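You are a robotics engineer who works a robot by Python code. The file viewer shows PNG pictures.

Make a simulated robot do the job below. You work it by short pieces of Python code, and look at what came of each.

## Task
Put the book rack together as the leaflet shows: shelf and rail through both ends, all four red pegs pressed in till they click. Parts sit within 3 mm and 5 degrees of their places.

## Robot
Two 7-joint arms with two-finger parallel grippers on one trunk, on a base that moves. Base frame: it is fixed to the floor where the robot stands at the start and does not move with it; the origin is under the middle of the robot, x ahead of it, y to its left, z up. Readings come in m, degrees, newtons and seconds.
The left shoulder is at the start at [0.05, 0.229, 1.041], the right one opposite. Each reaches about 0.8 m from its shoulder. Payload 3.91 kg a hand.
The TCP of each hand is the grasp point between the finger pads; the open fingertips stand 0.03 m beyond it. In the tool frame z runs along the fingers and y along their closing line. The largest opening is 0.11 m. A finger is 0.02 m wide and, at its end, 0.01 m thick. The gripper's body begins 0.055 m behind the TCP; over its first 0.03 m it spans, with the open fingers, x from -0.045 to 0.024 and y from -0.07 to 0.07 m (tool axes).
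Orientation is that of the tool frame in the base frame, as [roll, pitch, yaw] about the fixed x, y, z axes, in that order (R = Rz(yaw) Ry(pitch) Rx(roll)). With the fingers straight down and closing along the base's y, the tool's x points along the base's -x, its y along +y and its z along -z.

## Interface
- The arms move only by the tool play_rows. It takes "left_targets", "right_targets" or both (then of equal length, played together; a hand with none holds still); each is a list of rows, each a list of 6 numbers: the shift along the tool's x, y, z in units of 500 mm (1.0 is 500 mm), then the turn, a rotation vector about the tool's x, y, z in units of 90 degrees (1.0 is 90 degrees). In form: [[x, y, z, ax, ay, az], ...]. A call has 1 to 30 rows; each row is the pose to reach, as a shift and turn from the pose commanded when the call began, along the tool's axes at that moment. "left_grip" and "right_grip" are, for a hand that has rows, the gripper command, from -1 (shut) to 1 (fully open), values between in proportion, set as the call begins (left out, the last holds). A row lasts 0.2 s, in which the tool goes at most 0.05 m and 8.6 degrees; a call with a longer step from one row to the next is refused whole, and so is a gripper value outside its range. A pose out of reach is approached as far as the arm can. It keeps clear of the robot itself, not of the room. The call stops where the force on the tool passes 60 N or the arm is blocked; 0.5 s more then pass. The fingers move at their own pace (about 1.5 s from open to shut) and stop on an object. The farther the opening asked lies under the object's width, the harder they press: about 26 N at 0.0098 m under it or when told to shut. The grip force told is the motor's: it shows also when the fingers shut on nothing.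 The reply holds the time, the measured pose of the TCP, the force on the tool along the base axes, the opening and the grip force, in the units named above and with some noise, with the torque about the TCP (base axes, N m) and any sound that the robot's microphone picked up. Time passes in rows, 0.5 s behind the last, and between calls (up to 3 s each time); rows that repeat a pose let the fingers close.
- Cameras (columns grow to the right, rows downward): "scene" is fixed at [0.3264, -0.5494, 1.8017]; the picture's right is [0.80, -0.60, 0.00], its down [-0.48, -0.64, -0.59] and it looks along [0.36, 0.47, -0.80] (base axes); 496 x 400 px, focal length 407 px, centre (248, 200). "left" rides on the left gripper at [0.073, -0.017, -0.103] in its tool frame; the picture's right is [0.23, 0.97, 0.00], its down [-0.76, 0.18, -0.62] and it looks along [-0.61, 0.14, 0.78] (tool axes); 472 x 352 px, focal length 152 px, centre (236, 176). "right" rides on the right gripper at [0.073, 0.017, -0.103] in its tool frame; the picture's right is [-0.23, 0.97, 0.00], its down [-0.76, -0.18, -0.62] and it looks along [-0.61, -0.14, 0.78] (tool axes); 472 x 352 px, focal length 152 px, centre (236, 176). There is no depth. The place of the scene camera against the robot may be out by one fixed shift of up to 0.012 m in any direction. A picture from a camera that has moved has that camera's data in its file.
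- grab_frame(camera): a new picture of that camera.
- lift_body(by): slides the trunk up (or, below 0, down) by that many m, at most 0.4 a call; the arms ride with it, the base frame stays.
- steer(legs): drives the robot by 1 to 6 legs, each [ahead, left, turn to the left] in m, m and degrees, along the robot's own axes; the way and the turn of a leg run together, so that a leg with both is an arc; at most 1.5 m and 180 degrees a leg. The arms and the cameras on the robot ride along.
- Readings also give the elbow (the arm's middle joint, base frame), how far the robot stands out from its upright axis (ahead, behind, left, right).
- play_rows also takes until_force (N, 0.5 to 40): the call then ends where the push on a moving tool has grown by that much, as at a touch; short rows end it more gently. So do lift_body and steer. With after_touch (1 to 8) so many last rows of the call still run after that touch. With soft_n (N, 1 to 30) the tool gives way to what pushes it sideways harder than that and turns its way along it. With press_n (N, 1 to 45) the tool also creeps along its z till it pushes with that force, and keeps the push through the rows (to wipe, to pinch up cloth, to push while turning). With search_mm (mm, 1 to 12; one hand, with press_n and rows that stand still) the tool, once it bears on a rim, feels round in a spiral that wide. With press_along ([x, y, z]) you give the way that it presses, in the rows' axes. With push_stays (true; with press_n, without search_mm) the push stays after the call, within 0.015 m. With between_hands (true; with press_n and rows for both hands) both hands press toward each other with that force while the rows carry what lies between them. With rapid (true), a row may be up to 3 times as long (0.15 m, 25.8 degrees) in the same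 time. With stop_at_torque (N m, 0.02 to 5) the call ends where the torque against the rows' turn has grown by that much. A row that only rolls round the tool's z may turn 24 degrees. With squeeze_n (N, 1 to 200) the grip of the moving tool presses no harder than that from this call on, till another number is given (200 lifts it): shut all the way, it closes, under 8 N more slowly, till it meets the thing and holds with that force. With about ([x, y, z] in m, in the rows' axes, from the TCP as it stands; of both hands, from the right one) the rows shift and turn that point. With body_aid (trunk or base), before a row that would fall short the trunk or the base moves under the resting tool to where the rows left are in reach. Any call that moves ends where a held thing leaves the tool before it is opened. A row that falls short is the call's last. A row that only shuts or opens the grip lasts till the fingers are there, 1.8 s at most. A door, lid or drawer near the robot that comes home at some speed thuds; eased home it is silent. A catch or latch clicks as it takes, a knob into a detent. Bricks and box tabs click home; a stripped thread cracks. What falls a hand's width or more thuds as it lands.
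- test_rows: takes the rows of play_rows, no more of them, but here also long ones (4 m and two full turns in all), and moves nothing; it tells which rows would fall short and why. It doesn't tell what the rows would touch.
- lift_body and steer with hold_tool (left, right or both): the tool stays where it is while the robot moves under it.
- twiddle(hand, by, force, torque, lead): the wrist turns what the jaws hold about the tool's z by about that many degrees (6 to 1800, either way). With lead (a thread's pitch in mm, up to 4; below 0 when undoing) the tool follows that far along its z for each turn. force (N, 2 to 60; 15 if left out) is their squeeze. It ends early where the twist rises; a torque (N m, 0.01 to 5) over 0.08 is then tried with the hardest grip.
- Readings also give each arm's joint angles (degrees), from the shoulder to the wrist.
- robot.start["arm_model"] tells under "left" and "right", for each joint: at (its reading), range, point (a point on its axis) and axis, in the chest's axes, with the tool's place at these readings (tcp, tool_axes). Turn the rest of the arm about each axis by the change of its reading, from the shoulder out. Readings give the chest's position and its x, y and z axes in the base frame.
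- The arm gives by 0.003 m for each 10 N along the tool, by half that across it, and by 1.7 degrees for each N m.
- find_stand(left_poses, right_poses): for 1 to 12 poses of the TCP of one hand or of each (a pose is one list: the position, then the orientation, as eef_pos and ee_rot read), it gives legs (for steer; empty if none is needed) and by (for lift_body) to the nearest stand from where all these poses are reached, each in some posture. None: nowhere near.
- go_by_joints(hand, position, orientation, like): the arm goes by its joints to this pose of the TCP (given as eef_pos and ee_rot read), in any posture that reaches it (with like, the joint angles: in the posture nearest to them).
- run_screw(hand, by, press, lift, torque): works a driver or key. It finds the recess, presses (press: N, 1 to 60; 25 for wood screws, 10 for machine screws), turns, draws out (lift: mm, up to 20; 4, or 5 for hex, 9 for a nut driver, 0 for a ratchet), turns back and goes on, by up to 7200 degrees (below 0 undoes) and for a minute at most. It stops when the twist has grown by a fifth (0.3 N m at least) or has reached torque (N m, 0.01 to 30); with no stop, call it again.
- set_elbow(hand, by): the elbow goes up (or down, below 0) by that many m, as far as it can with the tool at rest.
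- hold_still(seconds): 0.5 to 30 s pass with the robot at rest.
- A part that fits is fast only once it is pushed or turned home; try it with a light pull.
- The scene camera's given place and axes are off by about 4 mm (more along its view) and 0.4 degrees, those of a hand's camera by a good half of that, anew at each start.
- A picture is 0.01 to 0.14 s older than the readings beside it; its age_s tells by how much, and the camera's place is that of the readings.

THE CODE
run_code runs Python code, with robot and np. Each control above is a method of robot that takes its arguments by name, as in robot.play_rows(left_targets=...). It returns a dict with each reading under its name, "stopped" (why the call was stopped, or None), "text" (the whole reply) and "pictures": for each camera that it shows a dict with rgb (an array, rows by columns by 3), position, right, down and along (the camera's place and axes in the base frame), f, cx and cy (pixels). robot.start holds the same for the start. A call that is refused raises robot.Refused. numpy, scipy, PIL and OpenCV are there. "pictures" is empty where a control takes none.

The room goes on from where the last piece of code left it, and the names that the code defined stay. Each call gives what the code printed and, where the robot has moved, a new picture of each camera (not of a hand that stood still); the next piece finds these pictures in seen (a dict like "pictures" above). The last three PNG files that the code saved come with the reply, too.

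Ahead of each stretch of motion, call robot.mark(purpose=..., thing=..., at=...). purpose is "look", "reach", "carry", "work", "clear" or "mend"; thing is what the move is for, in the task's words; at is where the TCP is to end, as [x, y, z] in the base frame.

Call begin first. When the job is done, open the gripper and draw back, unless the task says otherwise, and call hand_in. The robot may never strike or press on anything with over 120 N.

Request:
begin()

```text
The code runs in /workdir/runs/start0.
time: 0.0
left_eef_pos: [0.3921, 0.1406, 1.168]
left_ee_rot: [-179.9, -0.1, 180.0]
left_wrist_force: [-0.4, -0.5, 0.0]
left_moment: [0.01, 0.02, 0.0]
left_width: 0.1101
left_finger_force: 0.1
left_joint angles: [129.9, 31.4, -85.9, 86.0, -55.0, 115.2, -116.0]
left_elbow: [0.2598, 0.374, 1.2202]
right_eef_pos: [0.3855, -0.1564, 1.1938]
right_ee_rot: [180.0, 0.0, 180.0]
right_wrist_force: [0.4, 0.4, -0.8]
right_moment: [-0.03, 0.01, 0.01]
right_width: 0.1099
right_finger_force: 0.0
right_joint angles: [138.1, 31.6, -93.9, 82.3, -50.0, 115.2, -121.5]
right_elbow: [0.236, -0.372, 1.2438]
trunk travel left (down, up): [-0.261, 0.242]
robot x, y, heading: [0.0009, -0.0006, -0.1]
stands out: [0.437, 0.295, 0.438, 0.439]
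chest position: [-0.0007, 0.0002, 1.0419]
chest axes: [[1.0, 0.0, 0.0], [0.0, 1.0, 0.0], [0.0, 0.0, 1.0]]
at 0 s; pictures: scene, right, left
```

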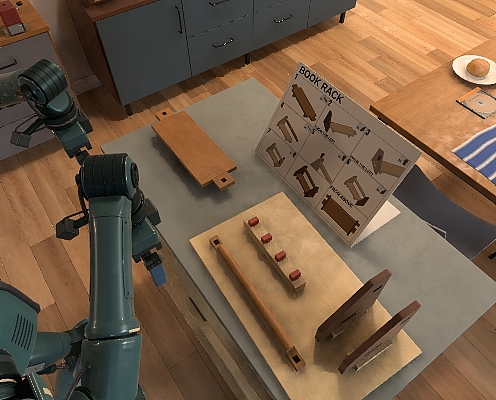

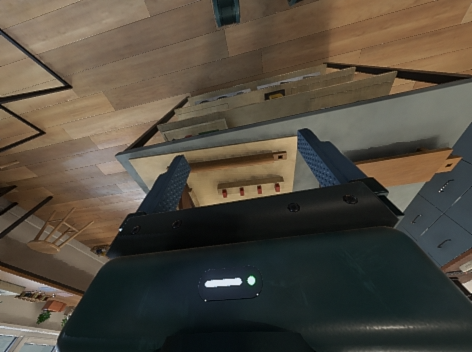

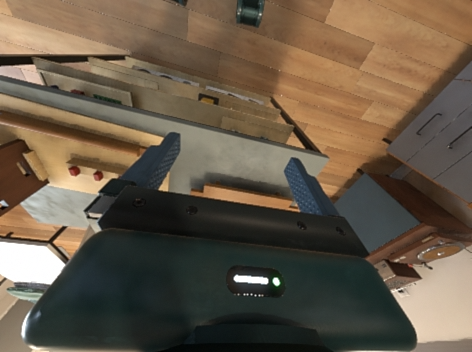

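```python
from PIL import Image
import cv2
print(robot.start.keys())
print(robot.start['arm_model'])
for k,p in robot.start['pictures'].items():
    print(k,{a:b for a,b in p.items() if a!='rgb'})
def crop(p,box,s,name):
    im=Image.fromarray(p['rgb'] if isinstance(p,dict) else p).crop(box)
    im=im.resize((int(im.width*s),int(im.height*s)),Image.BICUBIC); im.save(name)
fr=[robot.grab_frame(camera='scene') for i in range(12)]
print(fr[0].keys())
ims=[f['pictures']['scene']['rgb'].astype(float) for f in fr]
avg=np.mean(ims,0).astype(np.uint8)
crop(avg,(245,50,425,255),6,'a.png')
crop(avg,(180,180,440,400),5,'b.png')
crop(avg,(135,90,265,210),8,'c.png')
```

```text
dict_keys(['stopped', 'text', 'time', 'left_eef_pos', 'left_ee_rot', 'left_wrist_force', 'left_moment', 'left_width', 'left_finger_force', 'left_joint angles', 'left_elbow', 'right_eef_pos', 'right_ee_rot', 'right_wrist_force', 'right_moment', 'right_width', 'right_finger_force', 'right_joint angles', 'right_elbow', 'trunk travel left (down, up)', 'robot x, y, heading', 'stands out', 'chest position', 'chest axes', 'pictures', 'arm_model'])
{'left': {'at': [129.92, 31.42, -85.89, 86.01, -55.0, 115.16, -116.03], 'range': [[-66.0, 170.0], [-23.0, 147.0], [-147.0, 147.0], [2.0, 144.0], [-164.0, 164.0], [-115.0, 115.0], [-172.0, 172.0]], 'point': [[0.05, 0.1646, 0.0], [0.05, 0.229, 0.0], [0.1109, 0.2775, 0.0509], [0.26, 0.3736, 0.1775], [0.3107, 0.3071, 0.2288], [0.3918, 0.1413, 0.3156], [0.3918, 0.1413, 0.2606]], 'axis': [[0.0, -1.0, 0.0], [-0.6417, 0.0, 0.767], [-0.6545, -0.5213, -0.5476], [0.6686, -0.0611, -0.7411], [-0.3976, 0.8128, -0.4257], [0.8982, 0.4395, 0.0003], [-0.0005, 0.0004, 1.0]], 'slides': [False, False, False, False, False, False, False], 'tcp': [0.3919, 0.1412, 0.1256], 'tool_axes': [[-1.0, -0.0008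, -0.0005], [-0.0008, 1.0, -0.0004], [0.0005, -0.0004, -1.0]]}, 'right': {'at': [138.08, 31.61, -93.91, 82.31, -49.97, 115.16, -121.46], 'range': [[-66.0, 170.0], [-23.0, 147.0], [-147.0, 147.0], [2.0, 144.0], [-164.0, 164.0], [-115.0, 115.0], [-172.0, 172.0]], 'point': [[0.05, -0.1646, 0.0], [0.05, -0.229, 0.0], [0.1029, -0.2777, 0.0589], [0.2344, -0.3745, 0.2033], [0.29, -0.313, 0.2558], [0.3864, -0.1555, 0.3425], [0.3864, -0.1555, 0.2875]], 'axis': [[0.0, -1.0, 0.0], [0.744, 0.0, -0.6681], [0.569, -0.5241, 0.6337], [-0.7185, 0.058, 0.6931], [0.4726, 0.7719, 0.4252], [-0.8529, 0.522, 0.0002], [-0.0002, 0.0001, -1.0]], 'slides': [False, False, False, False, False, False, False], 'tcp': [0.3863, -0.1555, 0.1525], 'tool_axes': [[-1.0, 0.0001, 0.0002], [0.0001, 1.0, 0.0001], [-0.0002, 0.0001, -1.0]]}}
scene {'position': array([ 0.3264, -0.5494,  1.8017]), 'right': array([ 0.7984, -0.6021,  0.    ]), 'down': array([-0.4841, -0.642 , -0.5946]), 'along': array([ 0.358 ,  0.4747, -0.804 ]), 'f': 406.9, 'cx': 248.0, 'cy': 200.0, 'age_s': 0.035}
right {'position': array([ 0.3121, -0.1378,  1.2959]), 'right': array([ 2.275e-01,  9.738e-01, -2.000e-04]), 'down': array([ 0.7618, -0.1779,  0.6229]), 'along': array([ 0.6066, -0.1418, -0.7823]), 'f': 151.6, 'cx': 236.0, 'cy': 176.0, 'age_s': 0.018}
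left {'position': array([0.3185, 0.1232, 1.2698]), 'right': array([-2.277e-01,  9.738e-01, -8.000e-04]), 'down': array([0.7608, 0.1784, 0.6239]), 'along': array([ 0.6077,  0.1414, -0.7815]), 'f': 151.6, 'cx': 236.0, 'cy': 176.0, 'age_s': 0.043}
dict_keys(['stopped', 'text', 'taken', 'pictures'])
at 0 s; pictures: a.png, b.png, c.png
```

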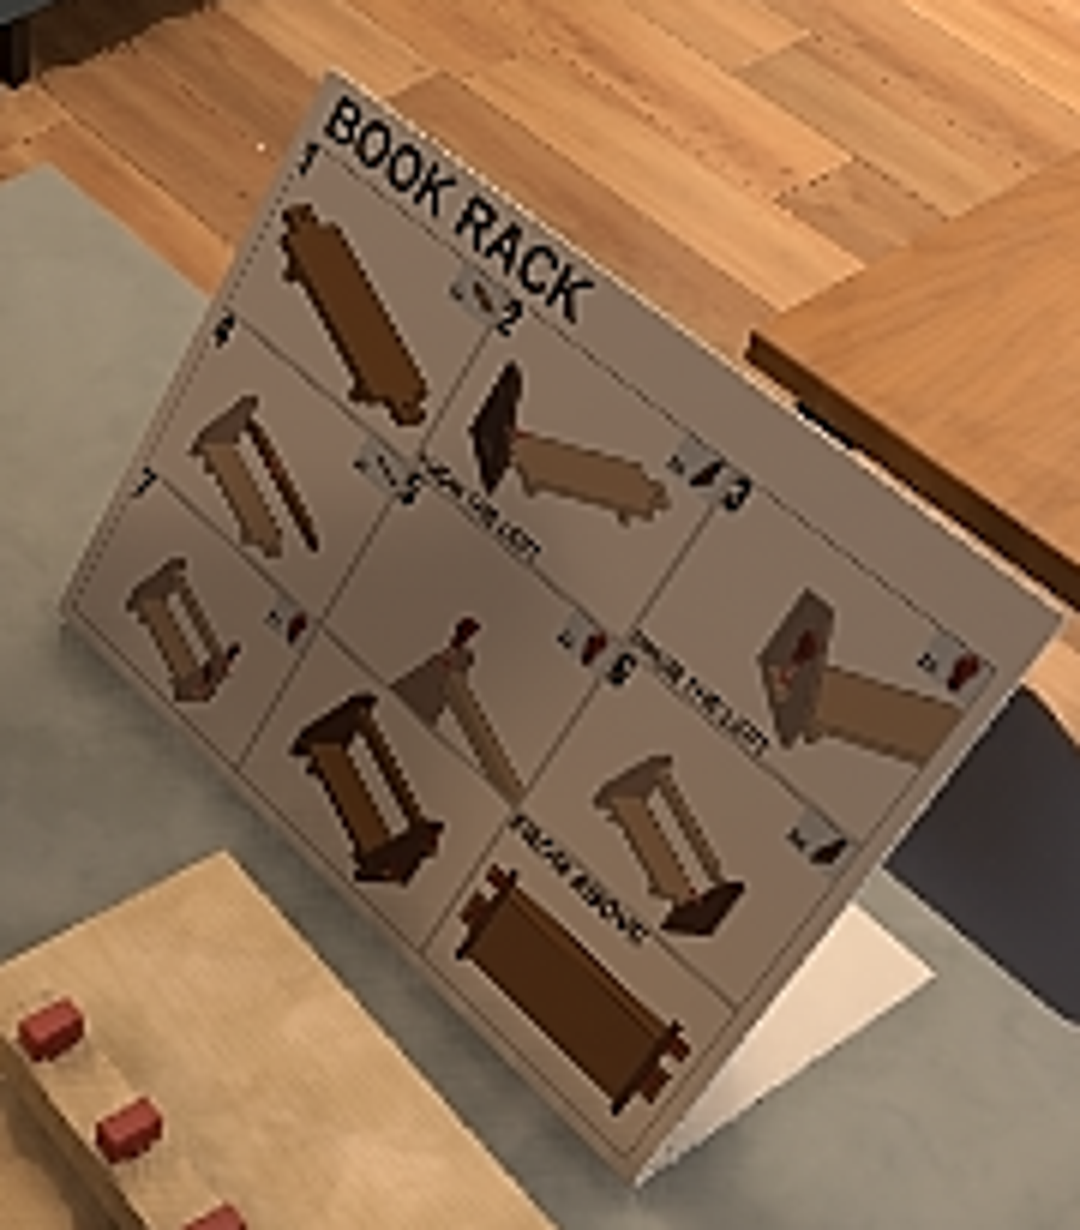

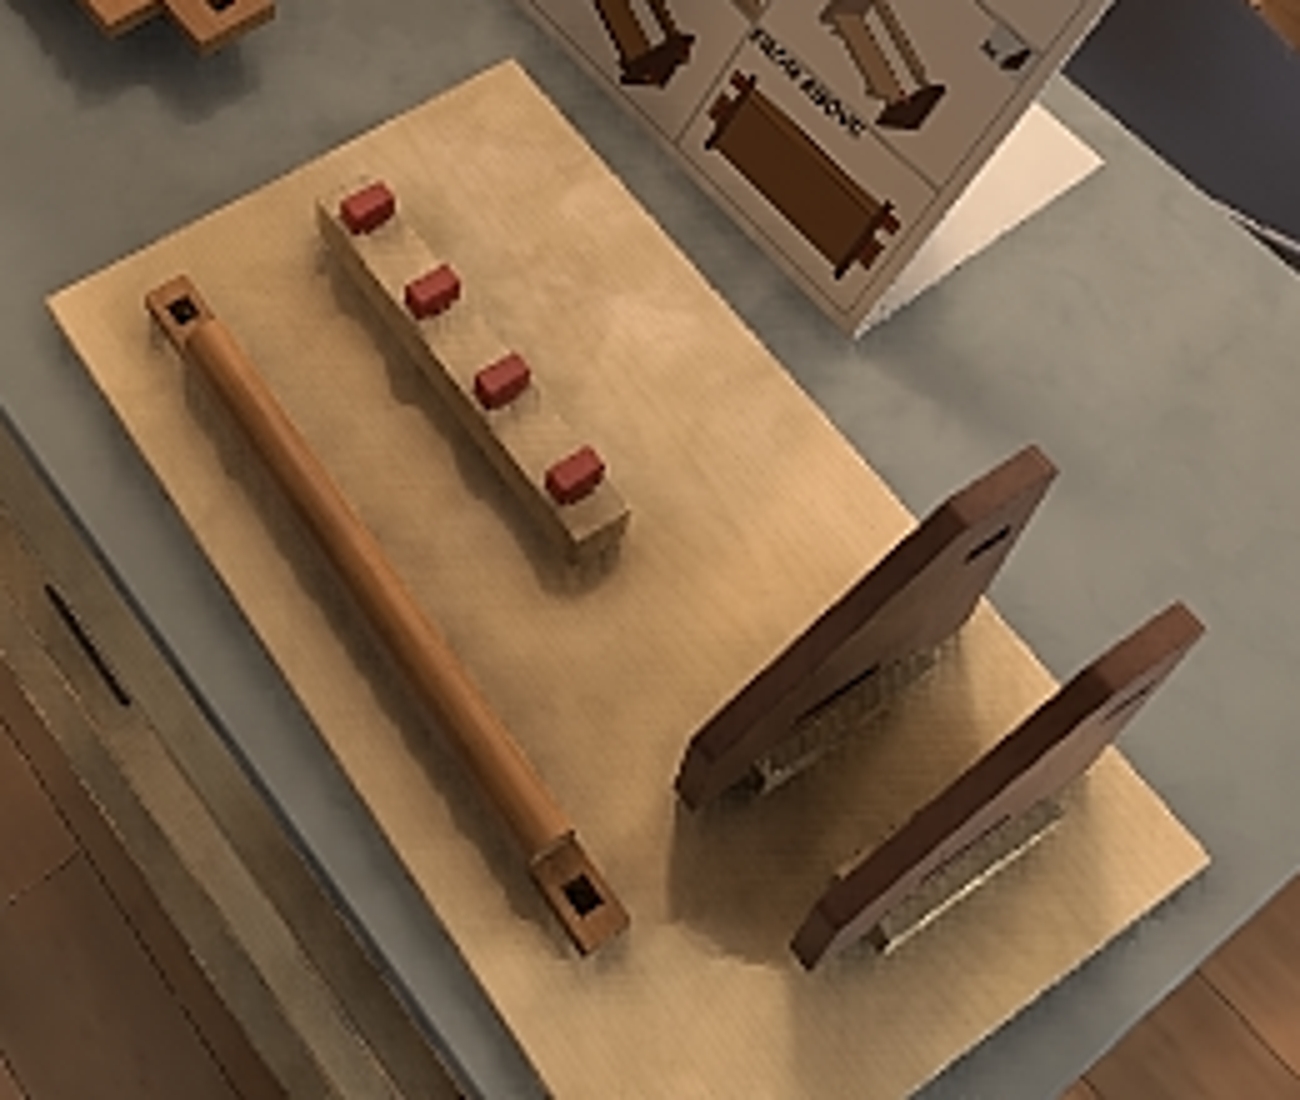

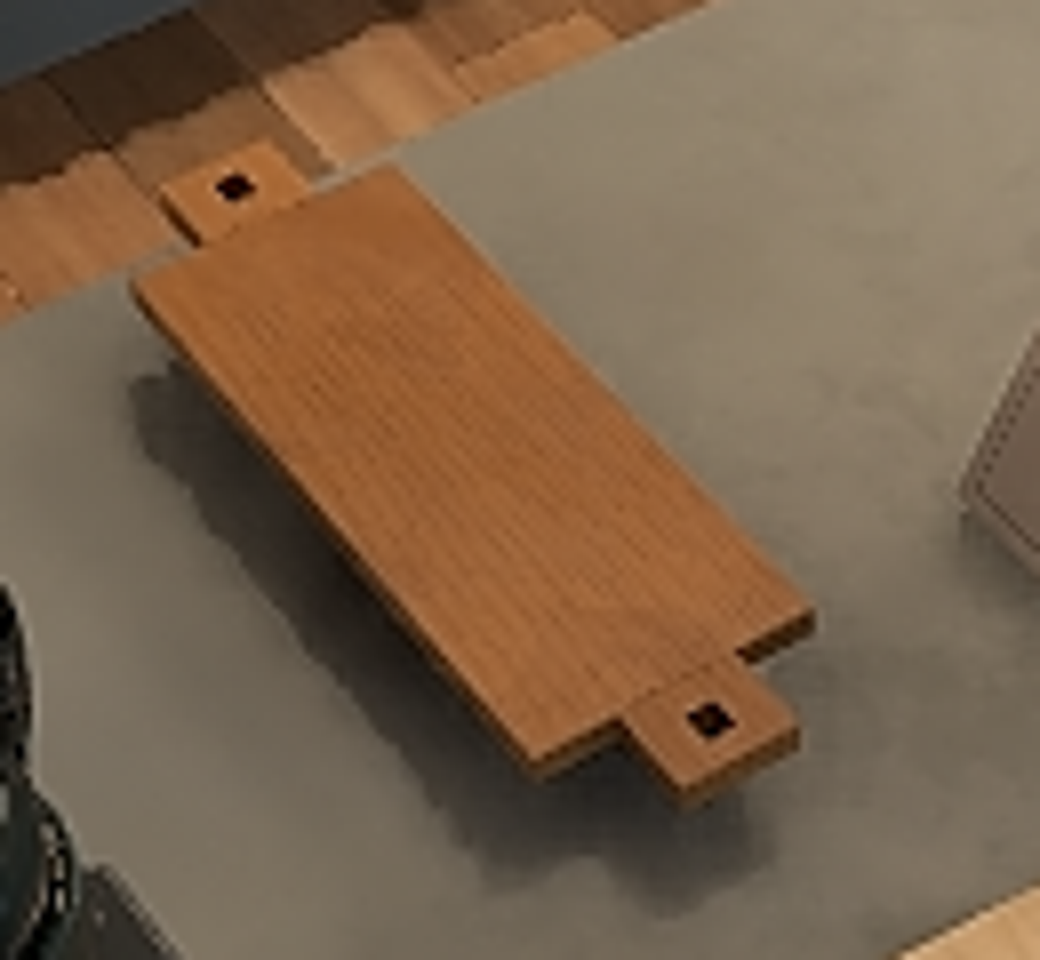

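```python
def grab(cam,n=10):
    fr=[robot.grab_frame(camera=cam)['pictures'][cam] for i in range(n)]
    p=dict(fr[-1]); p['rgb']=np.clip(np.mean([f['rgb'].astype(float) for f in fr],0)+.5,0,255).astype(np.uint8)
    for k in ['position','right','down','along']:
        p[k]=np.mean([f[k] for f in fr],0)
    return p
S0=grab('scene',20); R0=grab('right'); L0=grab('left')
src=np.float32([[331,70],[1062,617],[635,1185],[58,612]])/6+np.float32([245,50])-0.5
H=cv2.getPerspectiveTransform(src,np.float32([[0,0],[1500,0],[1500,1200],[0,1200]]))
w=cv2.warpPerspective(S0['rgb'],H,(1500,1200),flags=cv2.INTER_LANCZOS4)
w=np.clip(w*1.7,0,255).astype(np.uint8)
Image.fromarray(w).save('a.png')
crop(R0,(110,90,472,230),4,'b.png')
crop(L0,(0,90,340,240),4,'c.png')
```

```text
at 0 s; pictures: a.png, b.png, c.png
```

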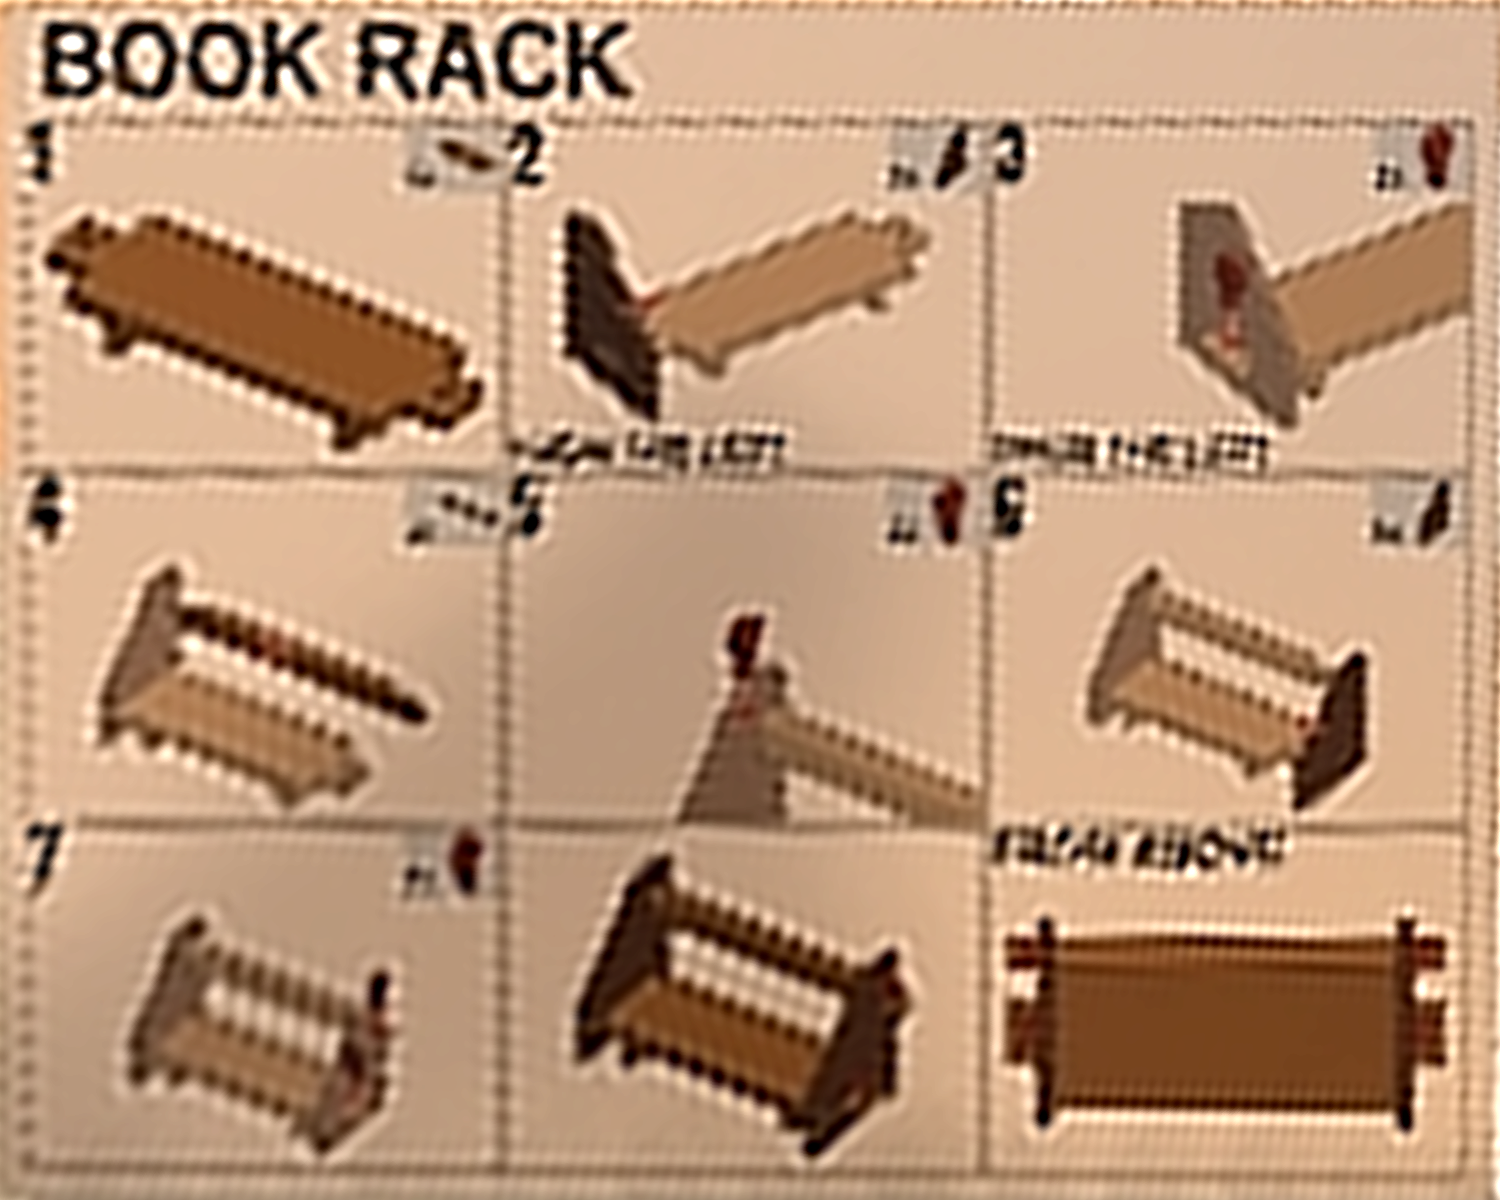

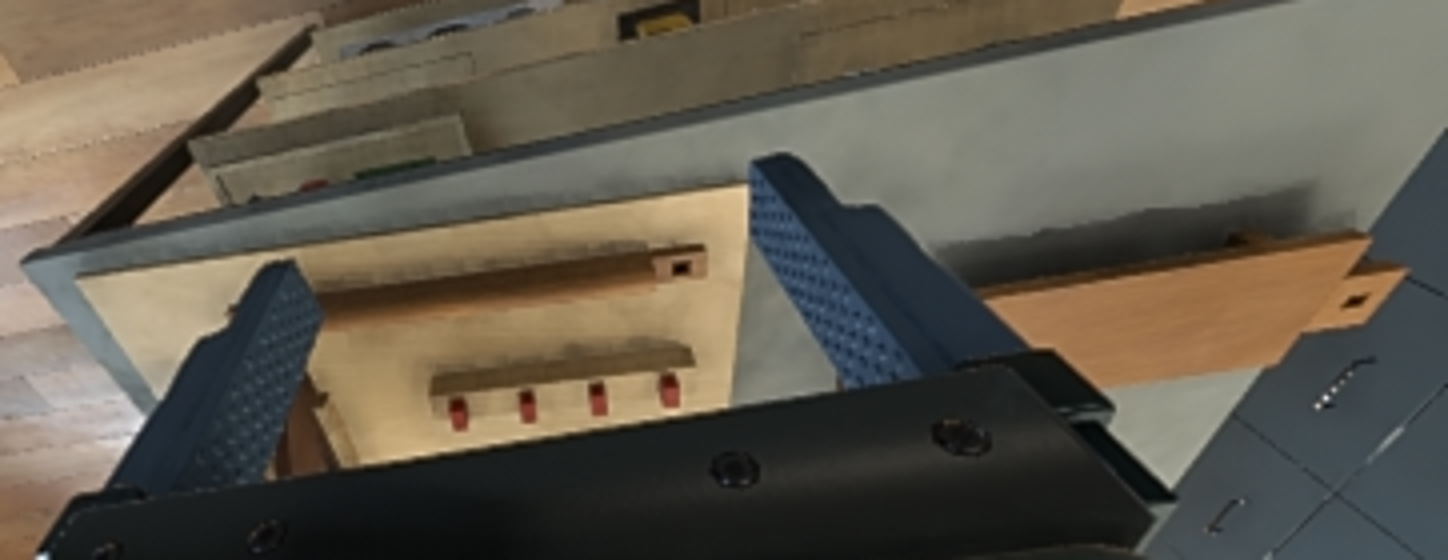

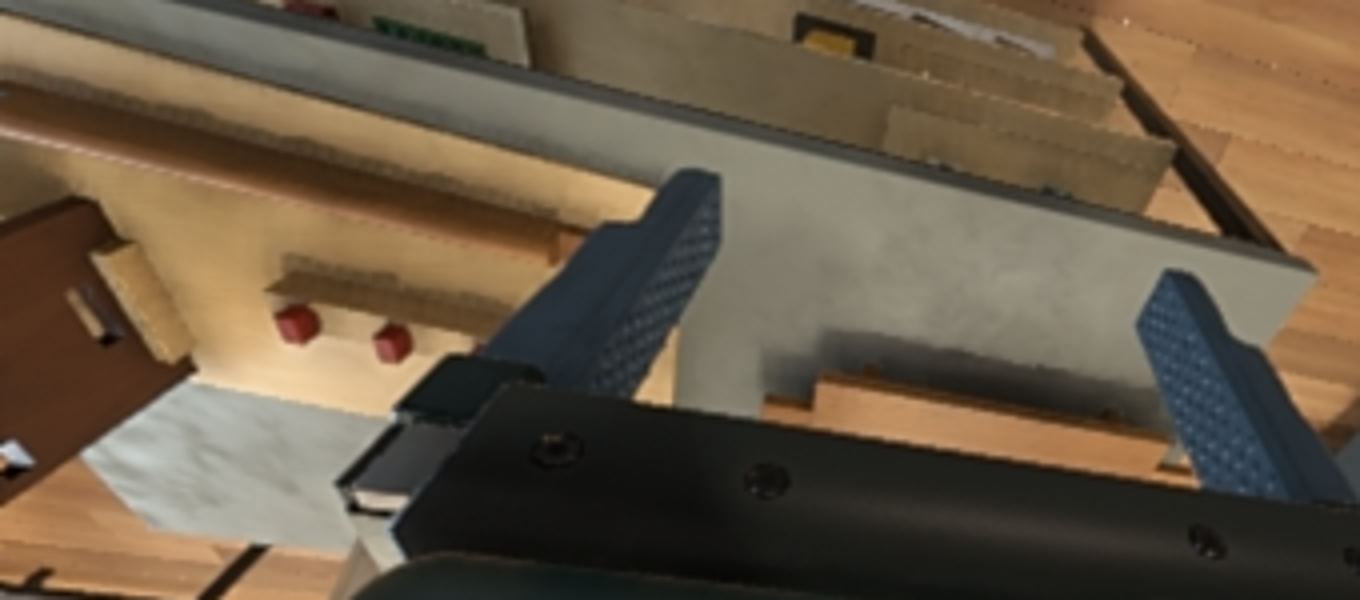

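```python
from scipy.spatial.transform import Rotation as Rot
np.set_printoptions(precision=4,suppress=True,linewidth=160)
def ray(p,uv):
    d=p['along']+p['right']*(uv[0]-p['cx'])/p['f']+p['down']*(uv[1]-p['cy'])/p['f']
    return np.array(p['position']),d/np.linalg.norm(d)
def proj(p,X):
    X=np.array(X,float)-p['position']
    z=X@p['along']
    return np.stack([p['cx']+p['f']*(X@p['right'])/z,p['cy']+p['f']*(X@p['down'])/z],-1)
def onp(p,uv,val,ax=2):
    o,d=ray(p,uv); return o+d*(val-o[ax])/d[ax]
def tri(*obs):
    A=np.zeros((3,3));b=np.zeros(3)
    for p,uv in obs:
        o,d=ray(p,uv);M=np.eye(3)-np.outer(d,d);A+=M;b+=M@o
    X=np.linalg.solve(A,b)
    return X,[np.round(proj(p,X)-uv,1) for p,uv in obs]
sb=lambda x,y:(S0,(180+x/5,180+y/5))
sc=lambda x,y:(S0,(135+x/8,90+y/8))
sa=lambda x,y:(S0,(245+x/6,50+y/6))
rb=lambda x,y:(R0,(110+x/4,90+y/4))
lc=lambda x,y:(L0,(x/4,90+y/4))
print('rail L hole',tri(sb(180,311),rb(682,268)))
print('shelf L hole',tri(sc(236,187),rb(1355,301)))
print('shelf near-left',tri(sc(131,277),rb(1371,237),lc(1173,440)))
print('shelf near-right',tri(sc(533,764),lc(818,380)))
print('peg4',tri(sb(577,468),rb(459,418),lc(292,328)))
print('peg3',tri(sb(503,374),rb(528,411),lc(390,347)))
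print('peg2',tri(sb(433,284),rb(599,403)))
print('peg1',tri(sb(368,201),rb(671,395)))
print('mat corner near-left',tri(sb(46,300),rb(752,184)))
print('mat corner near-right',tri((S0,(248,200)),rb(78,276)))
print('end near bottom',tri(sb(680,790),lc(97,203)))
crop(S0,(300,255,435,385),10,'a.png')
crop(L0,(0,125,110,225),12,'b.png')
crop(S0,(90,70,496,400),3.5,'c.png')
```

```text
rail L hole (array([ 0.5908, -0.0593,  0.8763]), [array([ 0.1, -1.3]), array([-0.9, -0.7])])
shelf L hole (array([0.7145, 0.4235, 0.9136]), [array([-1.9, -1.4]), array([-4.1,  0.5])])
shelf near-left (array([0.6561, 0.4055, 0.9107]), [array([-1.9, -1.4]), array([-4.1,  0.6]), array([-0.1, -0. ])])
shelf near-right (array([0.6525, 0.0976, 0.9109]), [array([ 0.3, -1.1]), array([-0.3, -0.9])])
peg4 (array([ 0.6773, -0.2682,  0.9219]), [array([-0.7, -0.9]), array([-1.2,  1. ]), array([ 1.7, -0.8])])
peg3 (array([ 0.6823, -0.2074,  0.921 ]), [array([-0.7, -1. ]), array([-1.3,  0.7]), array([ 1.3, -0.7])])
peg2 (array([ 0.6927, -0.1428,  0.91  ]), [array([ 0. , -0.9]), array([-0.5, -0.4])])
peg1 (array([ 0.6978, -0.0811,  0.909 ]), [array([-0.1, -1.1]), array([-0.7, -0.5])])
mat corner near-left (array([0.5429, 0.0017, 0.8532]), [array([ 0.1, -1.1]), array([-0.8, -0.5])])
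mat corner near-right (array([ 0.4581, -0.2392,  1.2344]), [array([-51.1,  46.5]), array([ 40.8, 108.3])])
end near bottom (array([ 0.6291, -0.4052,  0.8813]), [array([ 0.7, -1.2]), array([-0.6, -1.2])])
at 0 s; pictures: a.png, b.png, c.png
```

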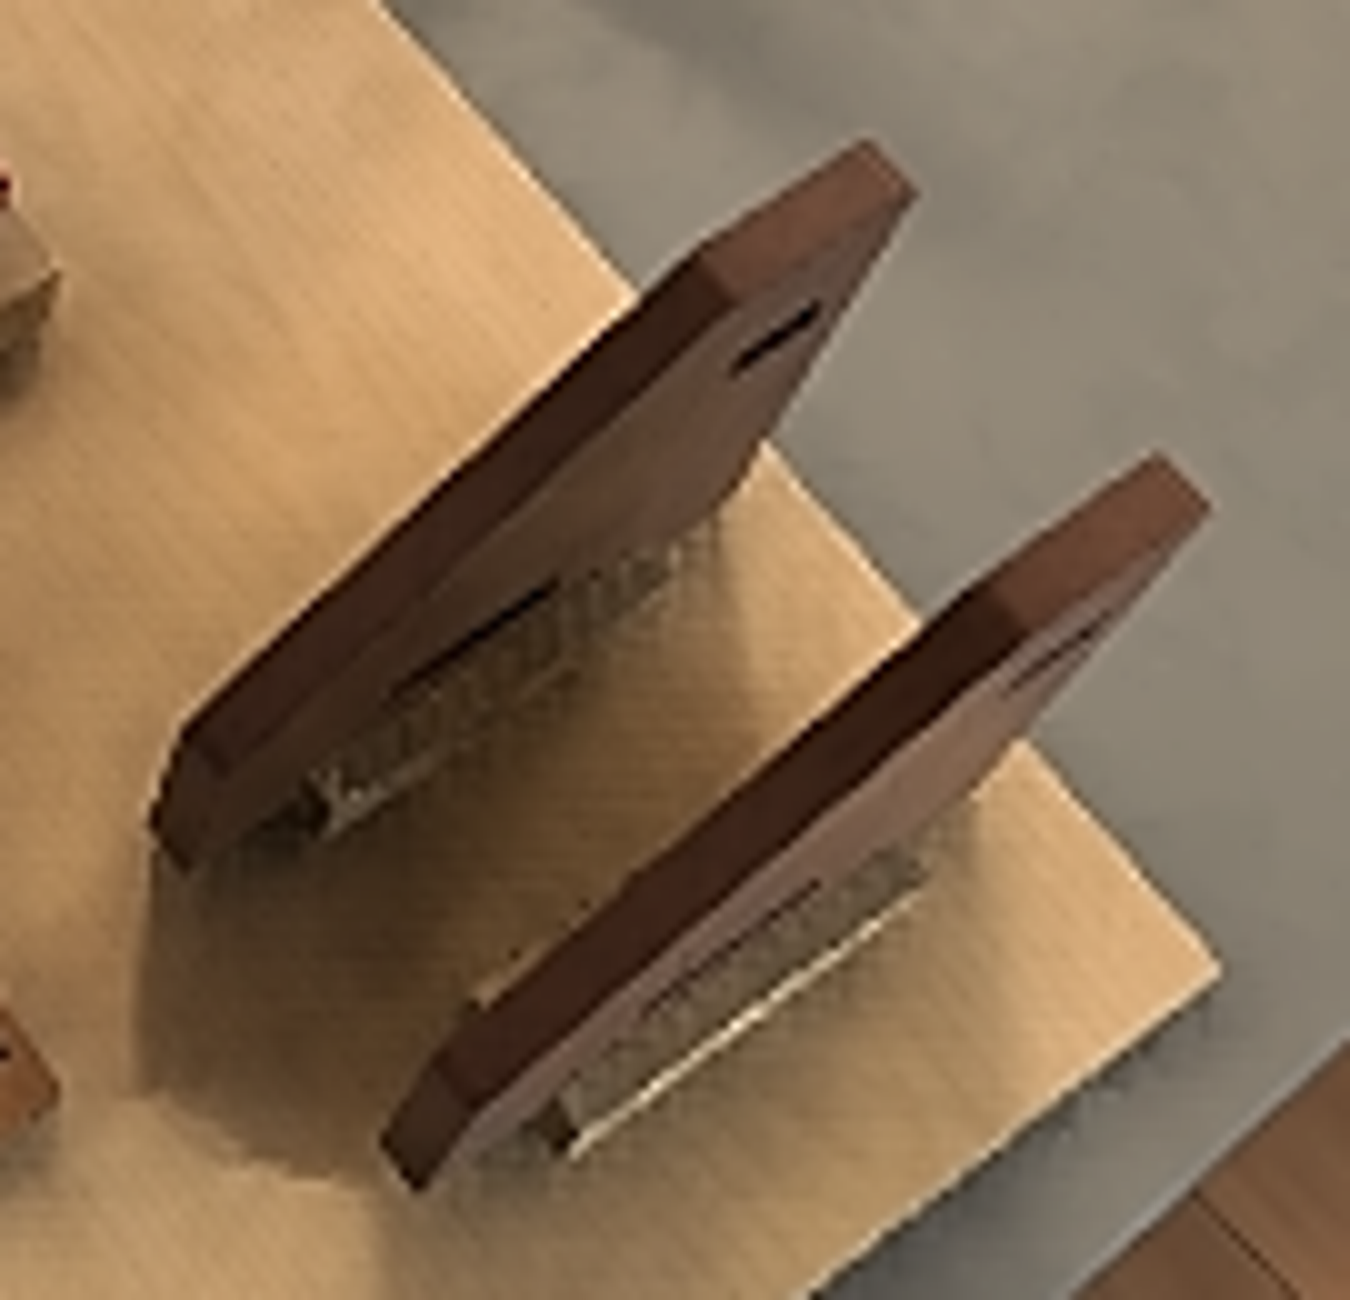

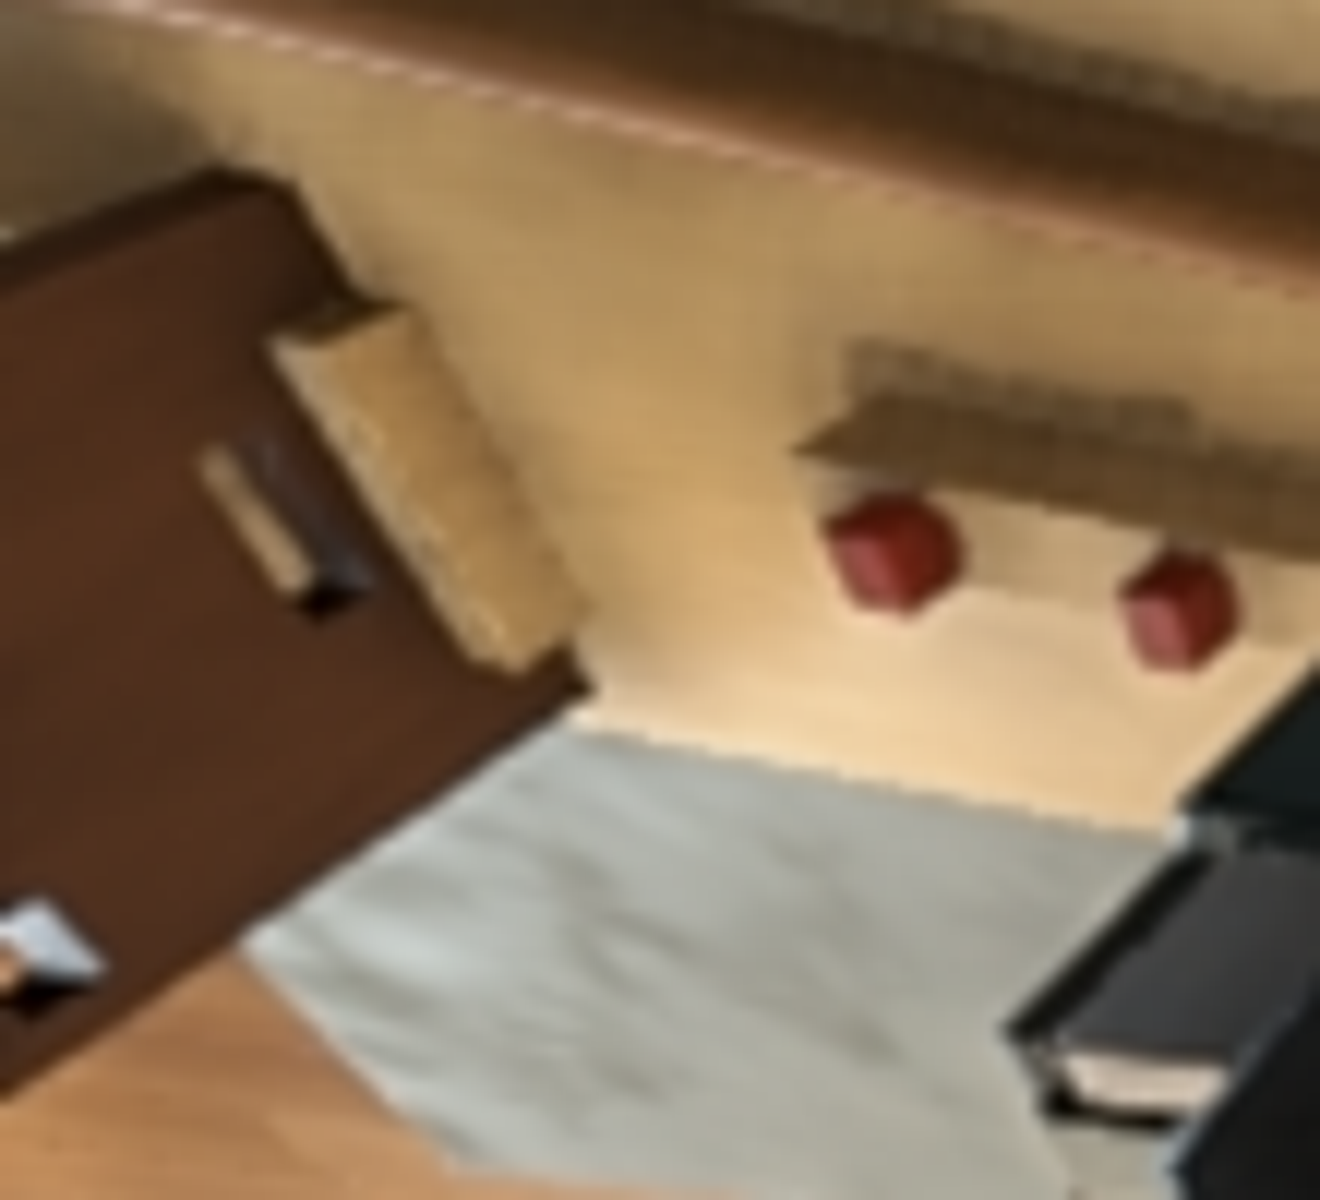

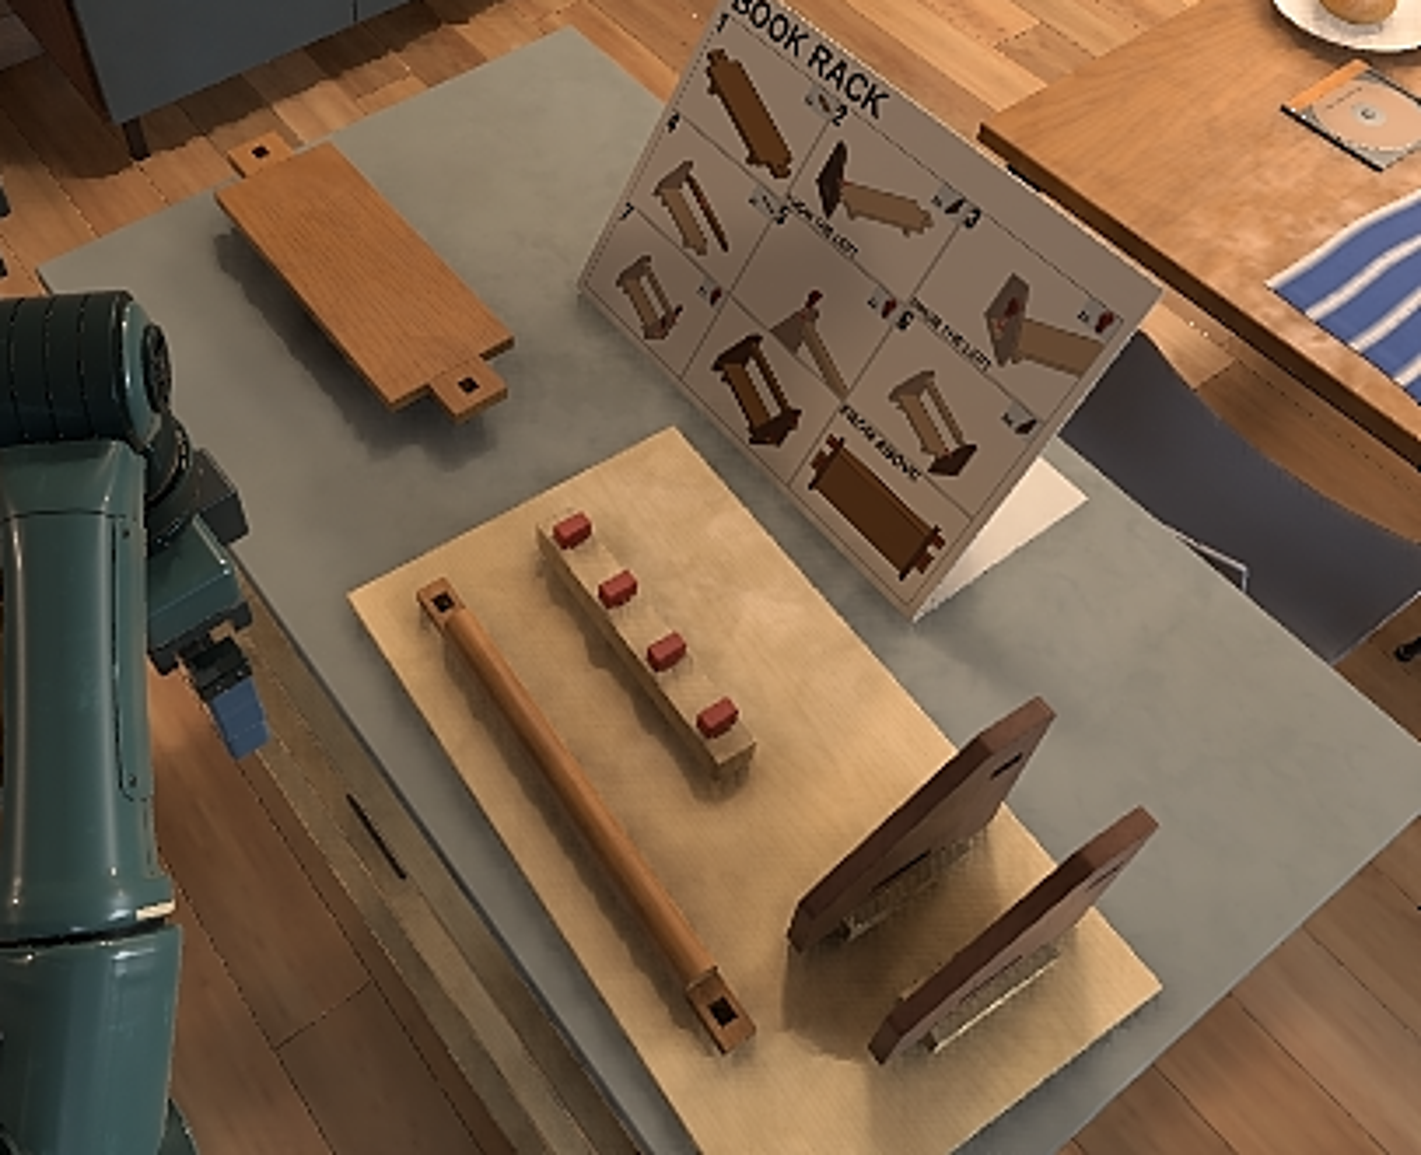

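```python
s3=lambda x,y:(S0,(90+x/3.5,70+y/3.5))
se=lambda x,y:(S0,(300+x/10,255+y/10))
le=lambda x,y:(L0,(x/12,125+y/12))
print('table near-left',tri(s3(38,270),lc(1315,268)))
for n,q in dict(nl=(38,270),fl=(570,25),near=(660,1155),far=(1421,745),right=(1035,1155),leafL=(578,295),leafR=(914,622),leafBack=(1088,497)).items(): print('table',n,onp(*s3(*q),0.85))
for n,q in dict(nl=(348,595),fl=(673,426),fr=(1161,987),near=(697,1155)).items(): print('mat',n,onp(*s3(*q),0.854))
print('shelf')
for n,q in dict(nl=(131,277),fl=(391,162),fr=(817,606),nr=(533,764),Lt_n=(160,190),Lt_f=(268,139),Lt_n0=(202,237),Lt_f0=(315,192),Lh=(236,187),Rh=(711,720),Rt_n=(685,792),Rt_f=(800,728),Rt_n0=(619,712),Rt_f0=(735,652)).items(): print(n,onp(*sc(*q),0.911))
print('rail')
for n,q in dict(Lh=(180,311),Rh=(581,896),Ln=(146,293),Lf=(184,273),Rn=(587,951),Rf=(630,922),Rn0=(531,862),Rf0=(574,833)).items(): print(n,onp(*sb(*q),0.877))
print('pegs')
for q in [(368,201),(433,284),(503,374),(577,468)]: print(onp(*sb(*q),0.915))
print('end1')
a=onp(*se(150,828),0.854);b=onp(*se(184,872),0.854);print(a,b)
a2=onp(*se(378,1142),0.854);b2=onp(*se(417,1194),0.854);print(a2,b2)
print('L cam bottom', onp(*le(295,187),0.854), onp(*le(597,692),0.854),onp(*le(228,167),0.854))
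```

```text
table near-left (array([0.5016, 0.4749, 0.8443]), [array([ 0. , -0.6]), array([-0.3, -0.5])])
table nl [0.4995 0.4666 0.85  ]
table fl [1.1093 0.4585 0.85  ]
table near [ 0.4827 -0.4505  0.85  ]
table far [ 1.0939 -0.5731  0.85  ]
table right [ 0.6652 -0.5881  0.85  ]
table leafL [0.8769 0.1429 0.85  ]
table leafR [ 0.875  -0.2806  0.85  ]
table leafBack [ 1.072  -0.2834  0.85  ]
mat nl [ 0.5412 -0.0019  0.854 ]
mat fl [ 0.8471 -0.0264  0.854 ]
mat fr [ 0.8048 -0.5699  0.854 ]
mat near [ 0.5    -0.4645  0.854 ]
shelf
nl [0.6577 0.3962 0.911 ]
fl [0.7751 0.3921 0.911 ]
fr [0.7723 0.0943 0.911 ]
nr [0.6498 0.0948 0.911 ]
Lt_n [0.6918 0.4338 0.911 ]
Lt_f [0.7423 0.4343 0.911 ]
Lt_n0 [0.6915 0.3994 0.911 ]
Lt_f0 [0.7411 0.3951 0.911 ]
Lh [0.7172 0.4169 0.911 ]
Rh [0.7109 0.0736 0.911 ]
Rt_n [0.6852 0.0526 0.911 ]
Rt_f [0.7339 0.0518 0.911 ]
Rt_n0 [0.687  0.0962 0.911 ]
Rt_f0 [0.7359 0.0943 0.911 ]
rail
Lh [ 0.5881 -0.0629  0.877 ]
Rh [ 0.5612 -0.4136  0.877 ]
Ln [ 0.58  -0.043  0.877]
Lf [ 0.603  -0.0449  0.877 ]
Rn [ 0.5481 -0.4325  0.877 ]
Rf [ 0.571  -0.4347  0.877 ]
Rn0 [ 0.553  -0.3893  0.877 ]
Rf0 [ 0.5765 -0.3912  0.877 ]
pegs
[ 0.6934 -0.0871  0.915 ]
[ 0.6889 -0.1472  0.915 ]
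[ 0.6842 -0.2084  0.915 ]
[ 0.6799 -0.2688  0.915 ]
end1
[ 0.6332 -0.4003  0.854 ] [ 0.6326 -0.4125  0.854 ]
[ 0.6265 -0.4819  0.854 ] [ 0.6257 -0.4949  0.854 ]
L cam bottom [ 0.6541 -0.4417  0.854 ] [ 0.827 -0.455  0.854] [ 0.6517 -0.4545  0.854 ]
at 0 s; pictures: none, as the robot has not moved
```

```python
crop(R0,(165,125,305,215),10,'a.png')
crop(R0,(340,120,472,205),10,'b.png')
crop(L0,(125,125,335,220),7,'c.png')
```

```text
at 0 s; pictures: a.png, b.png, c.png
```

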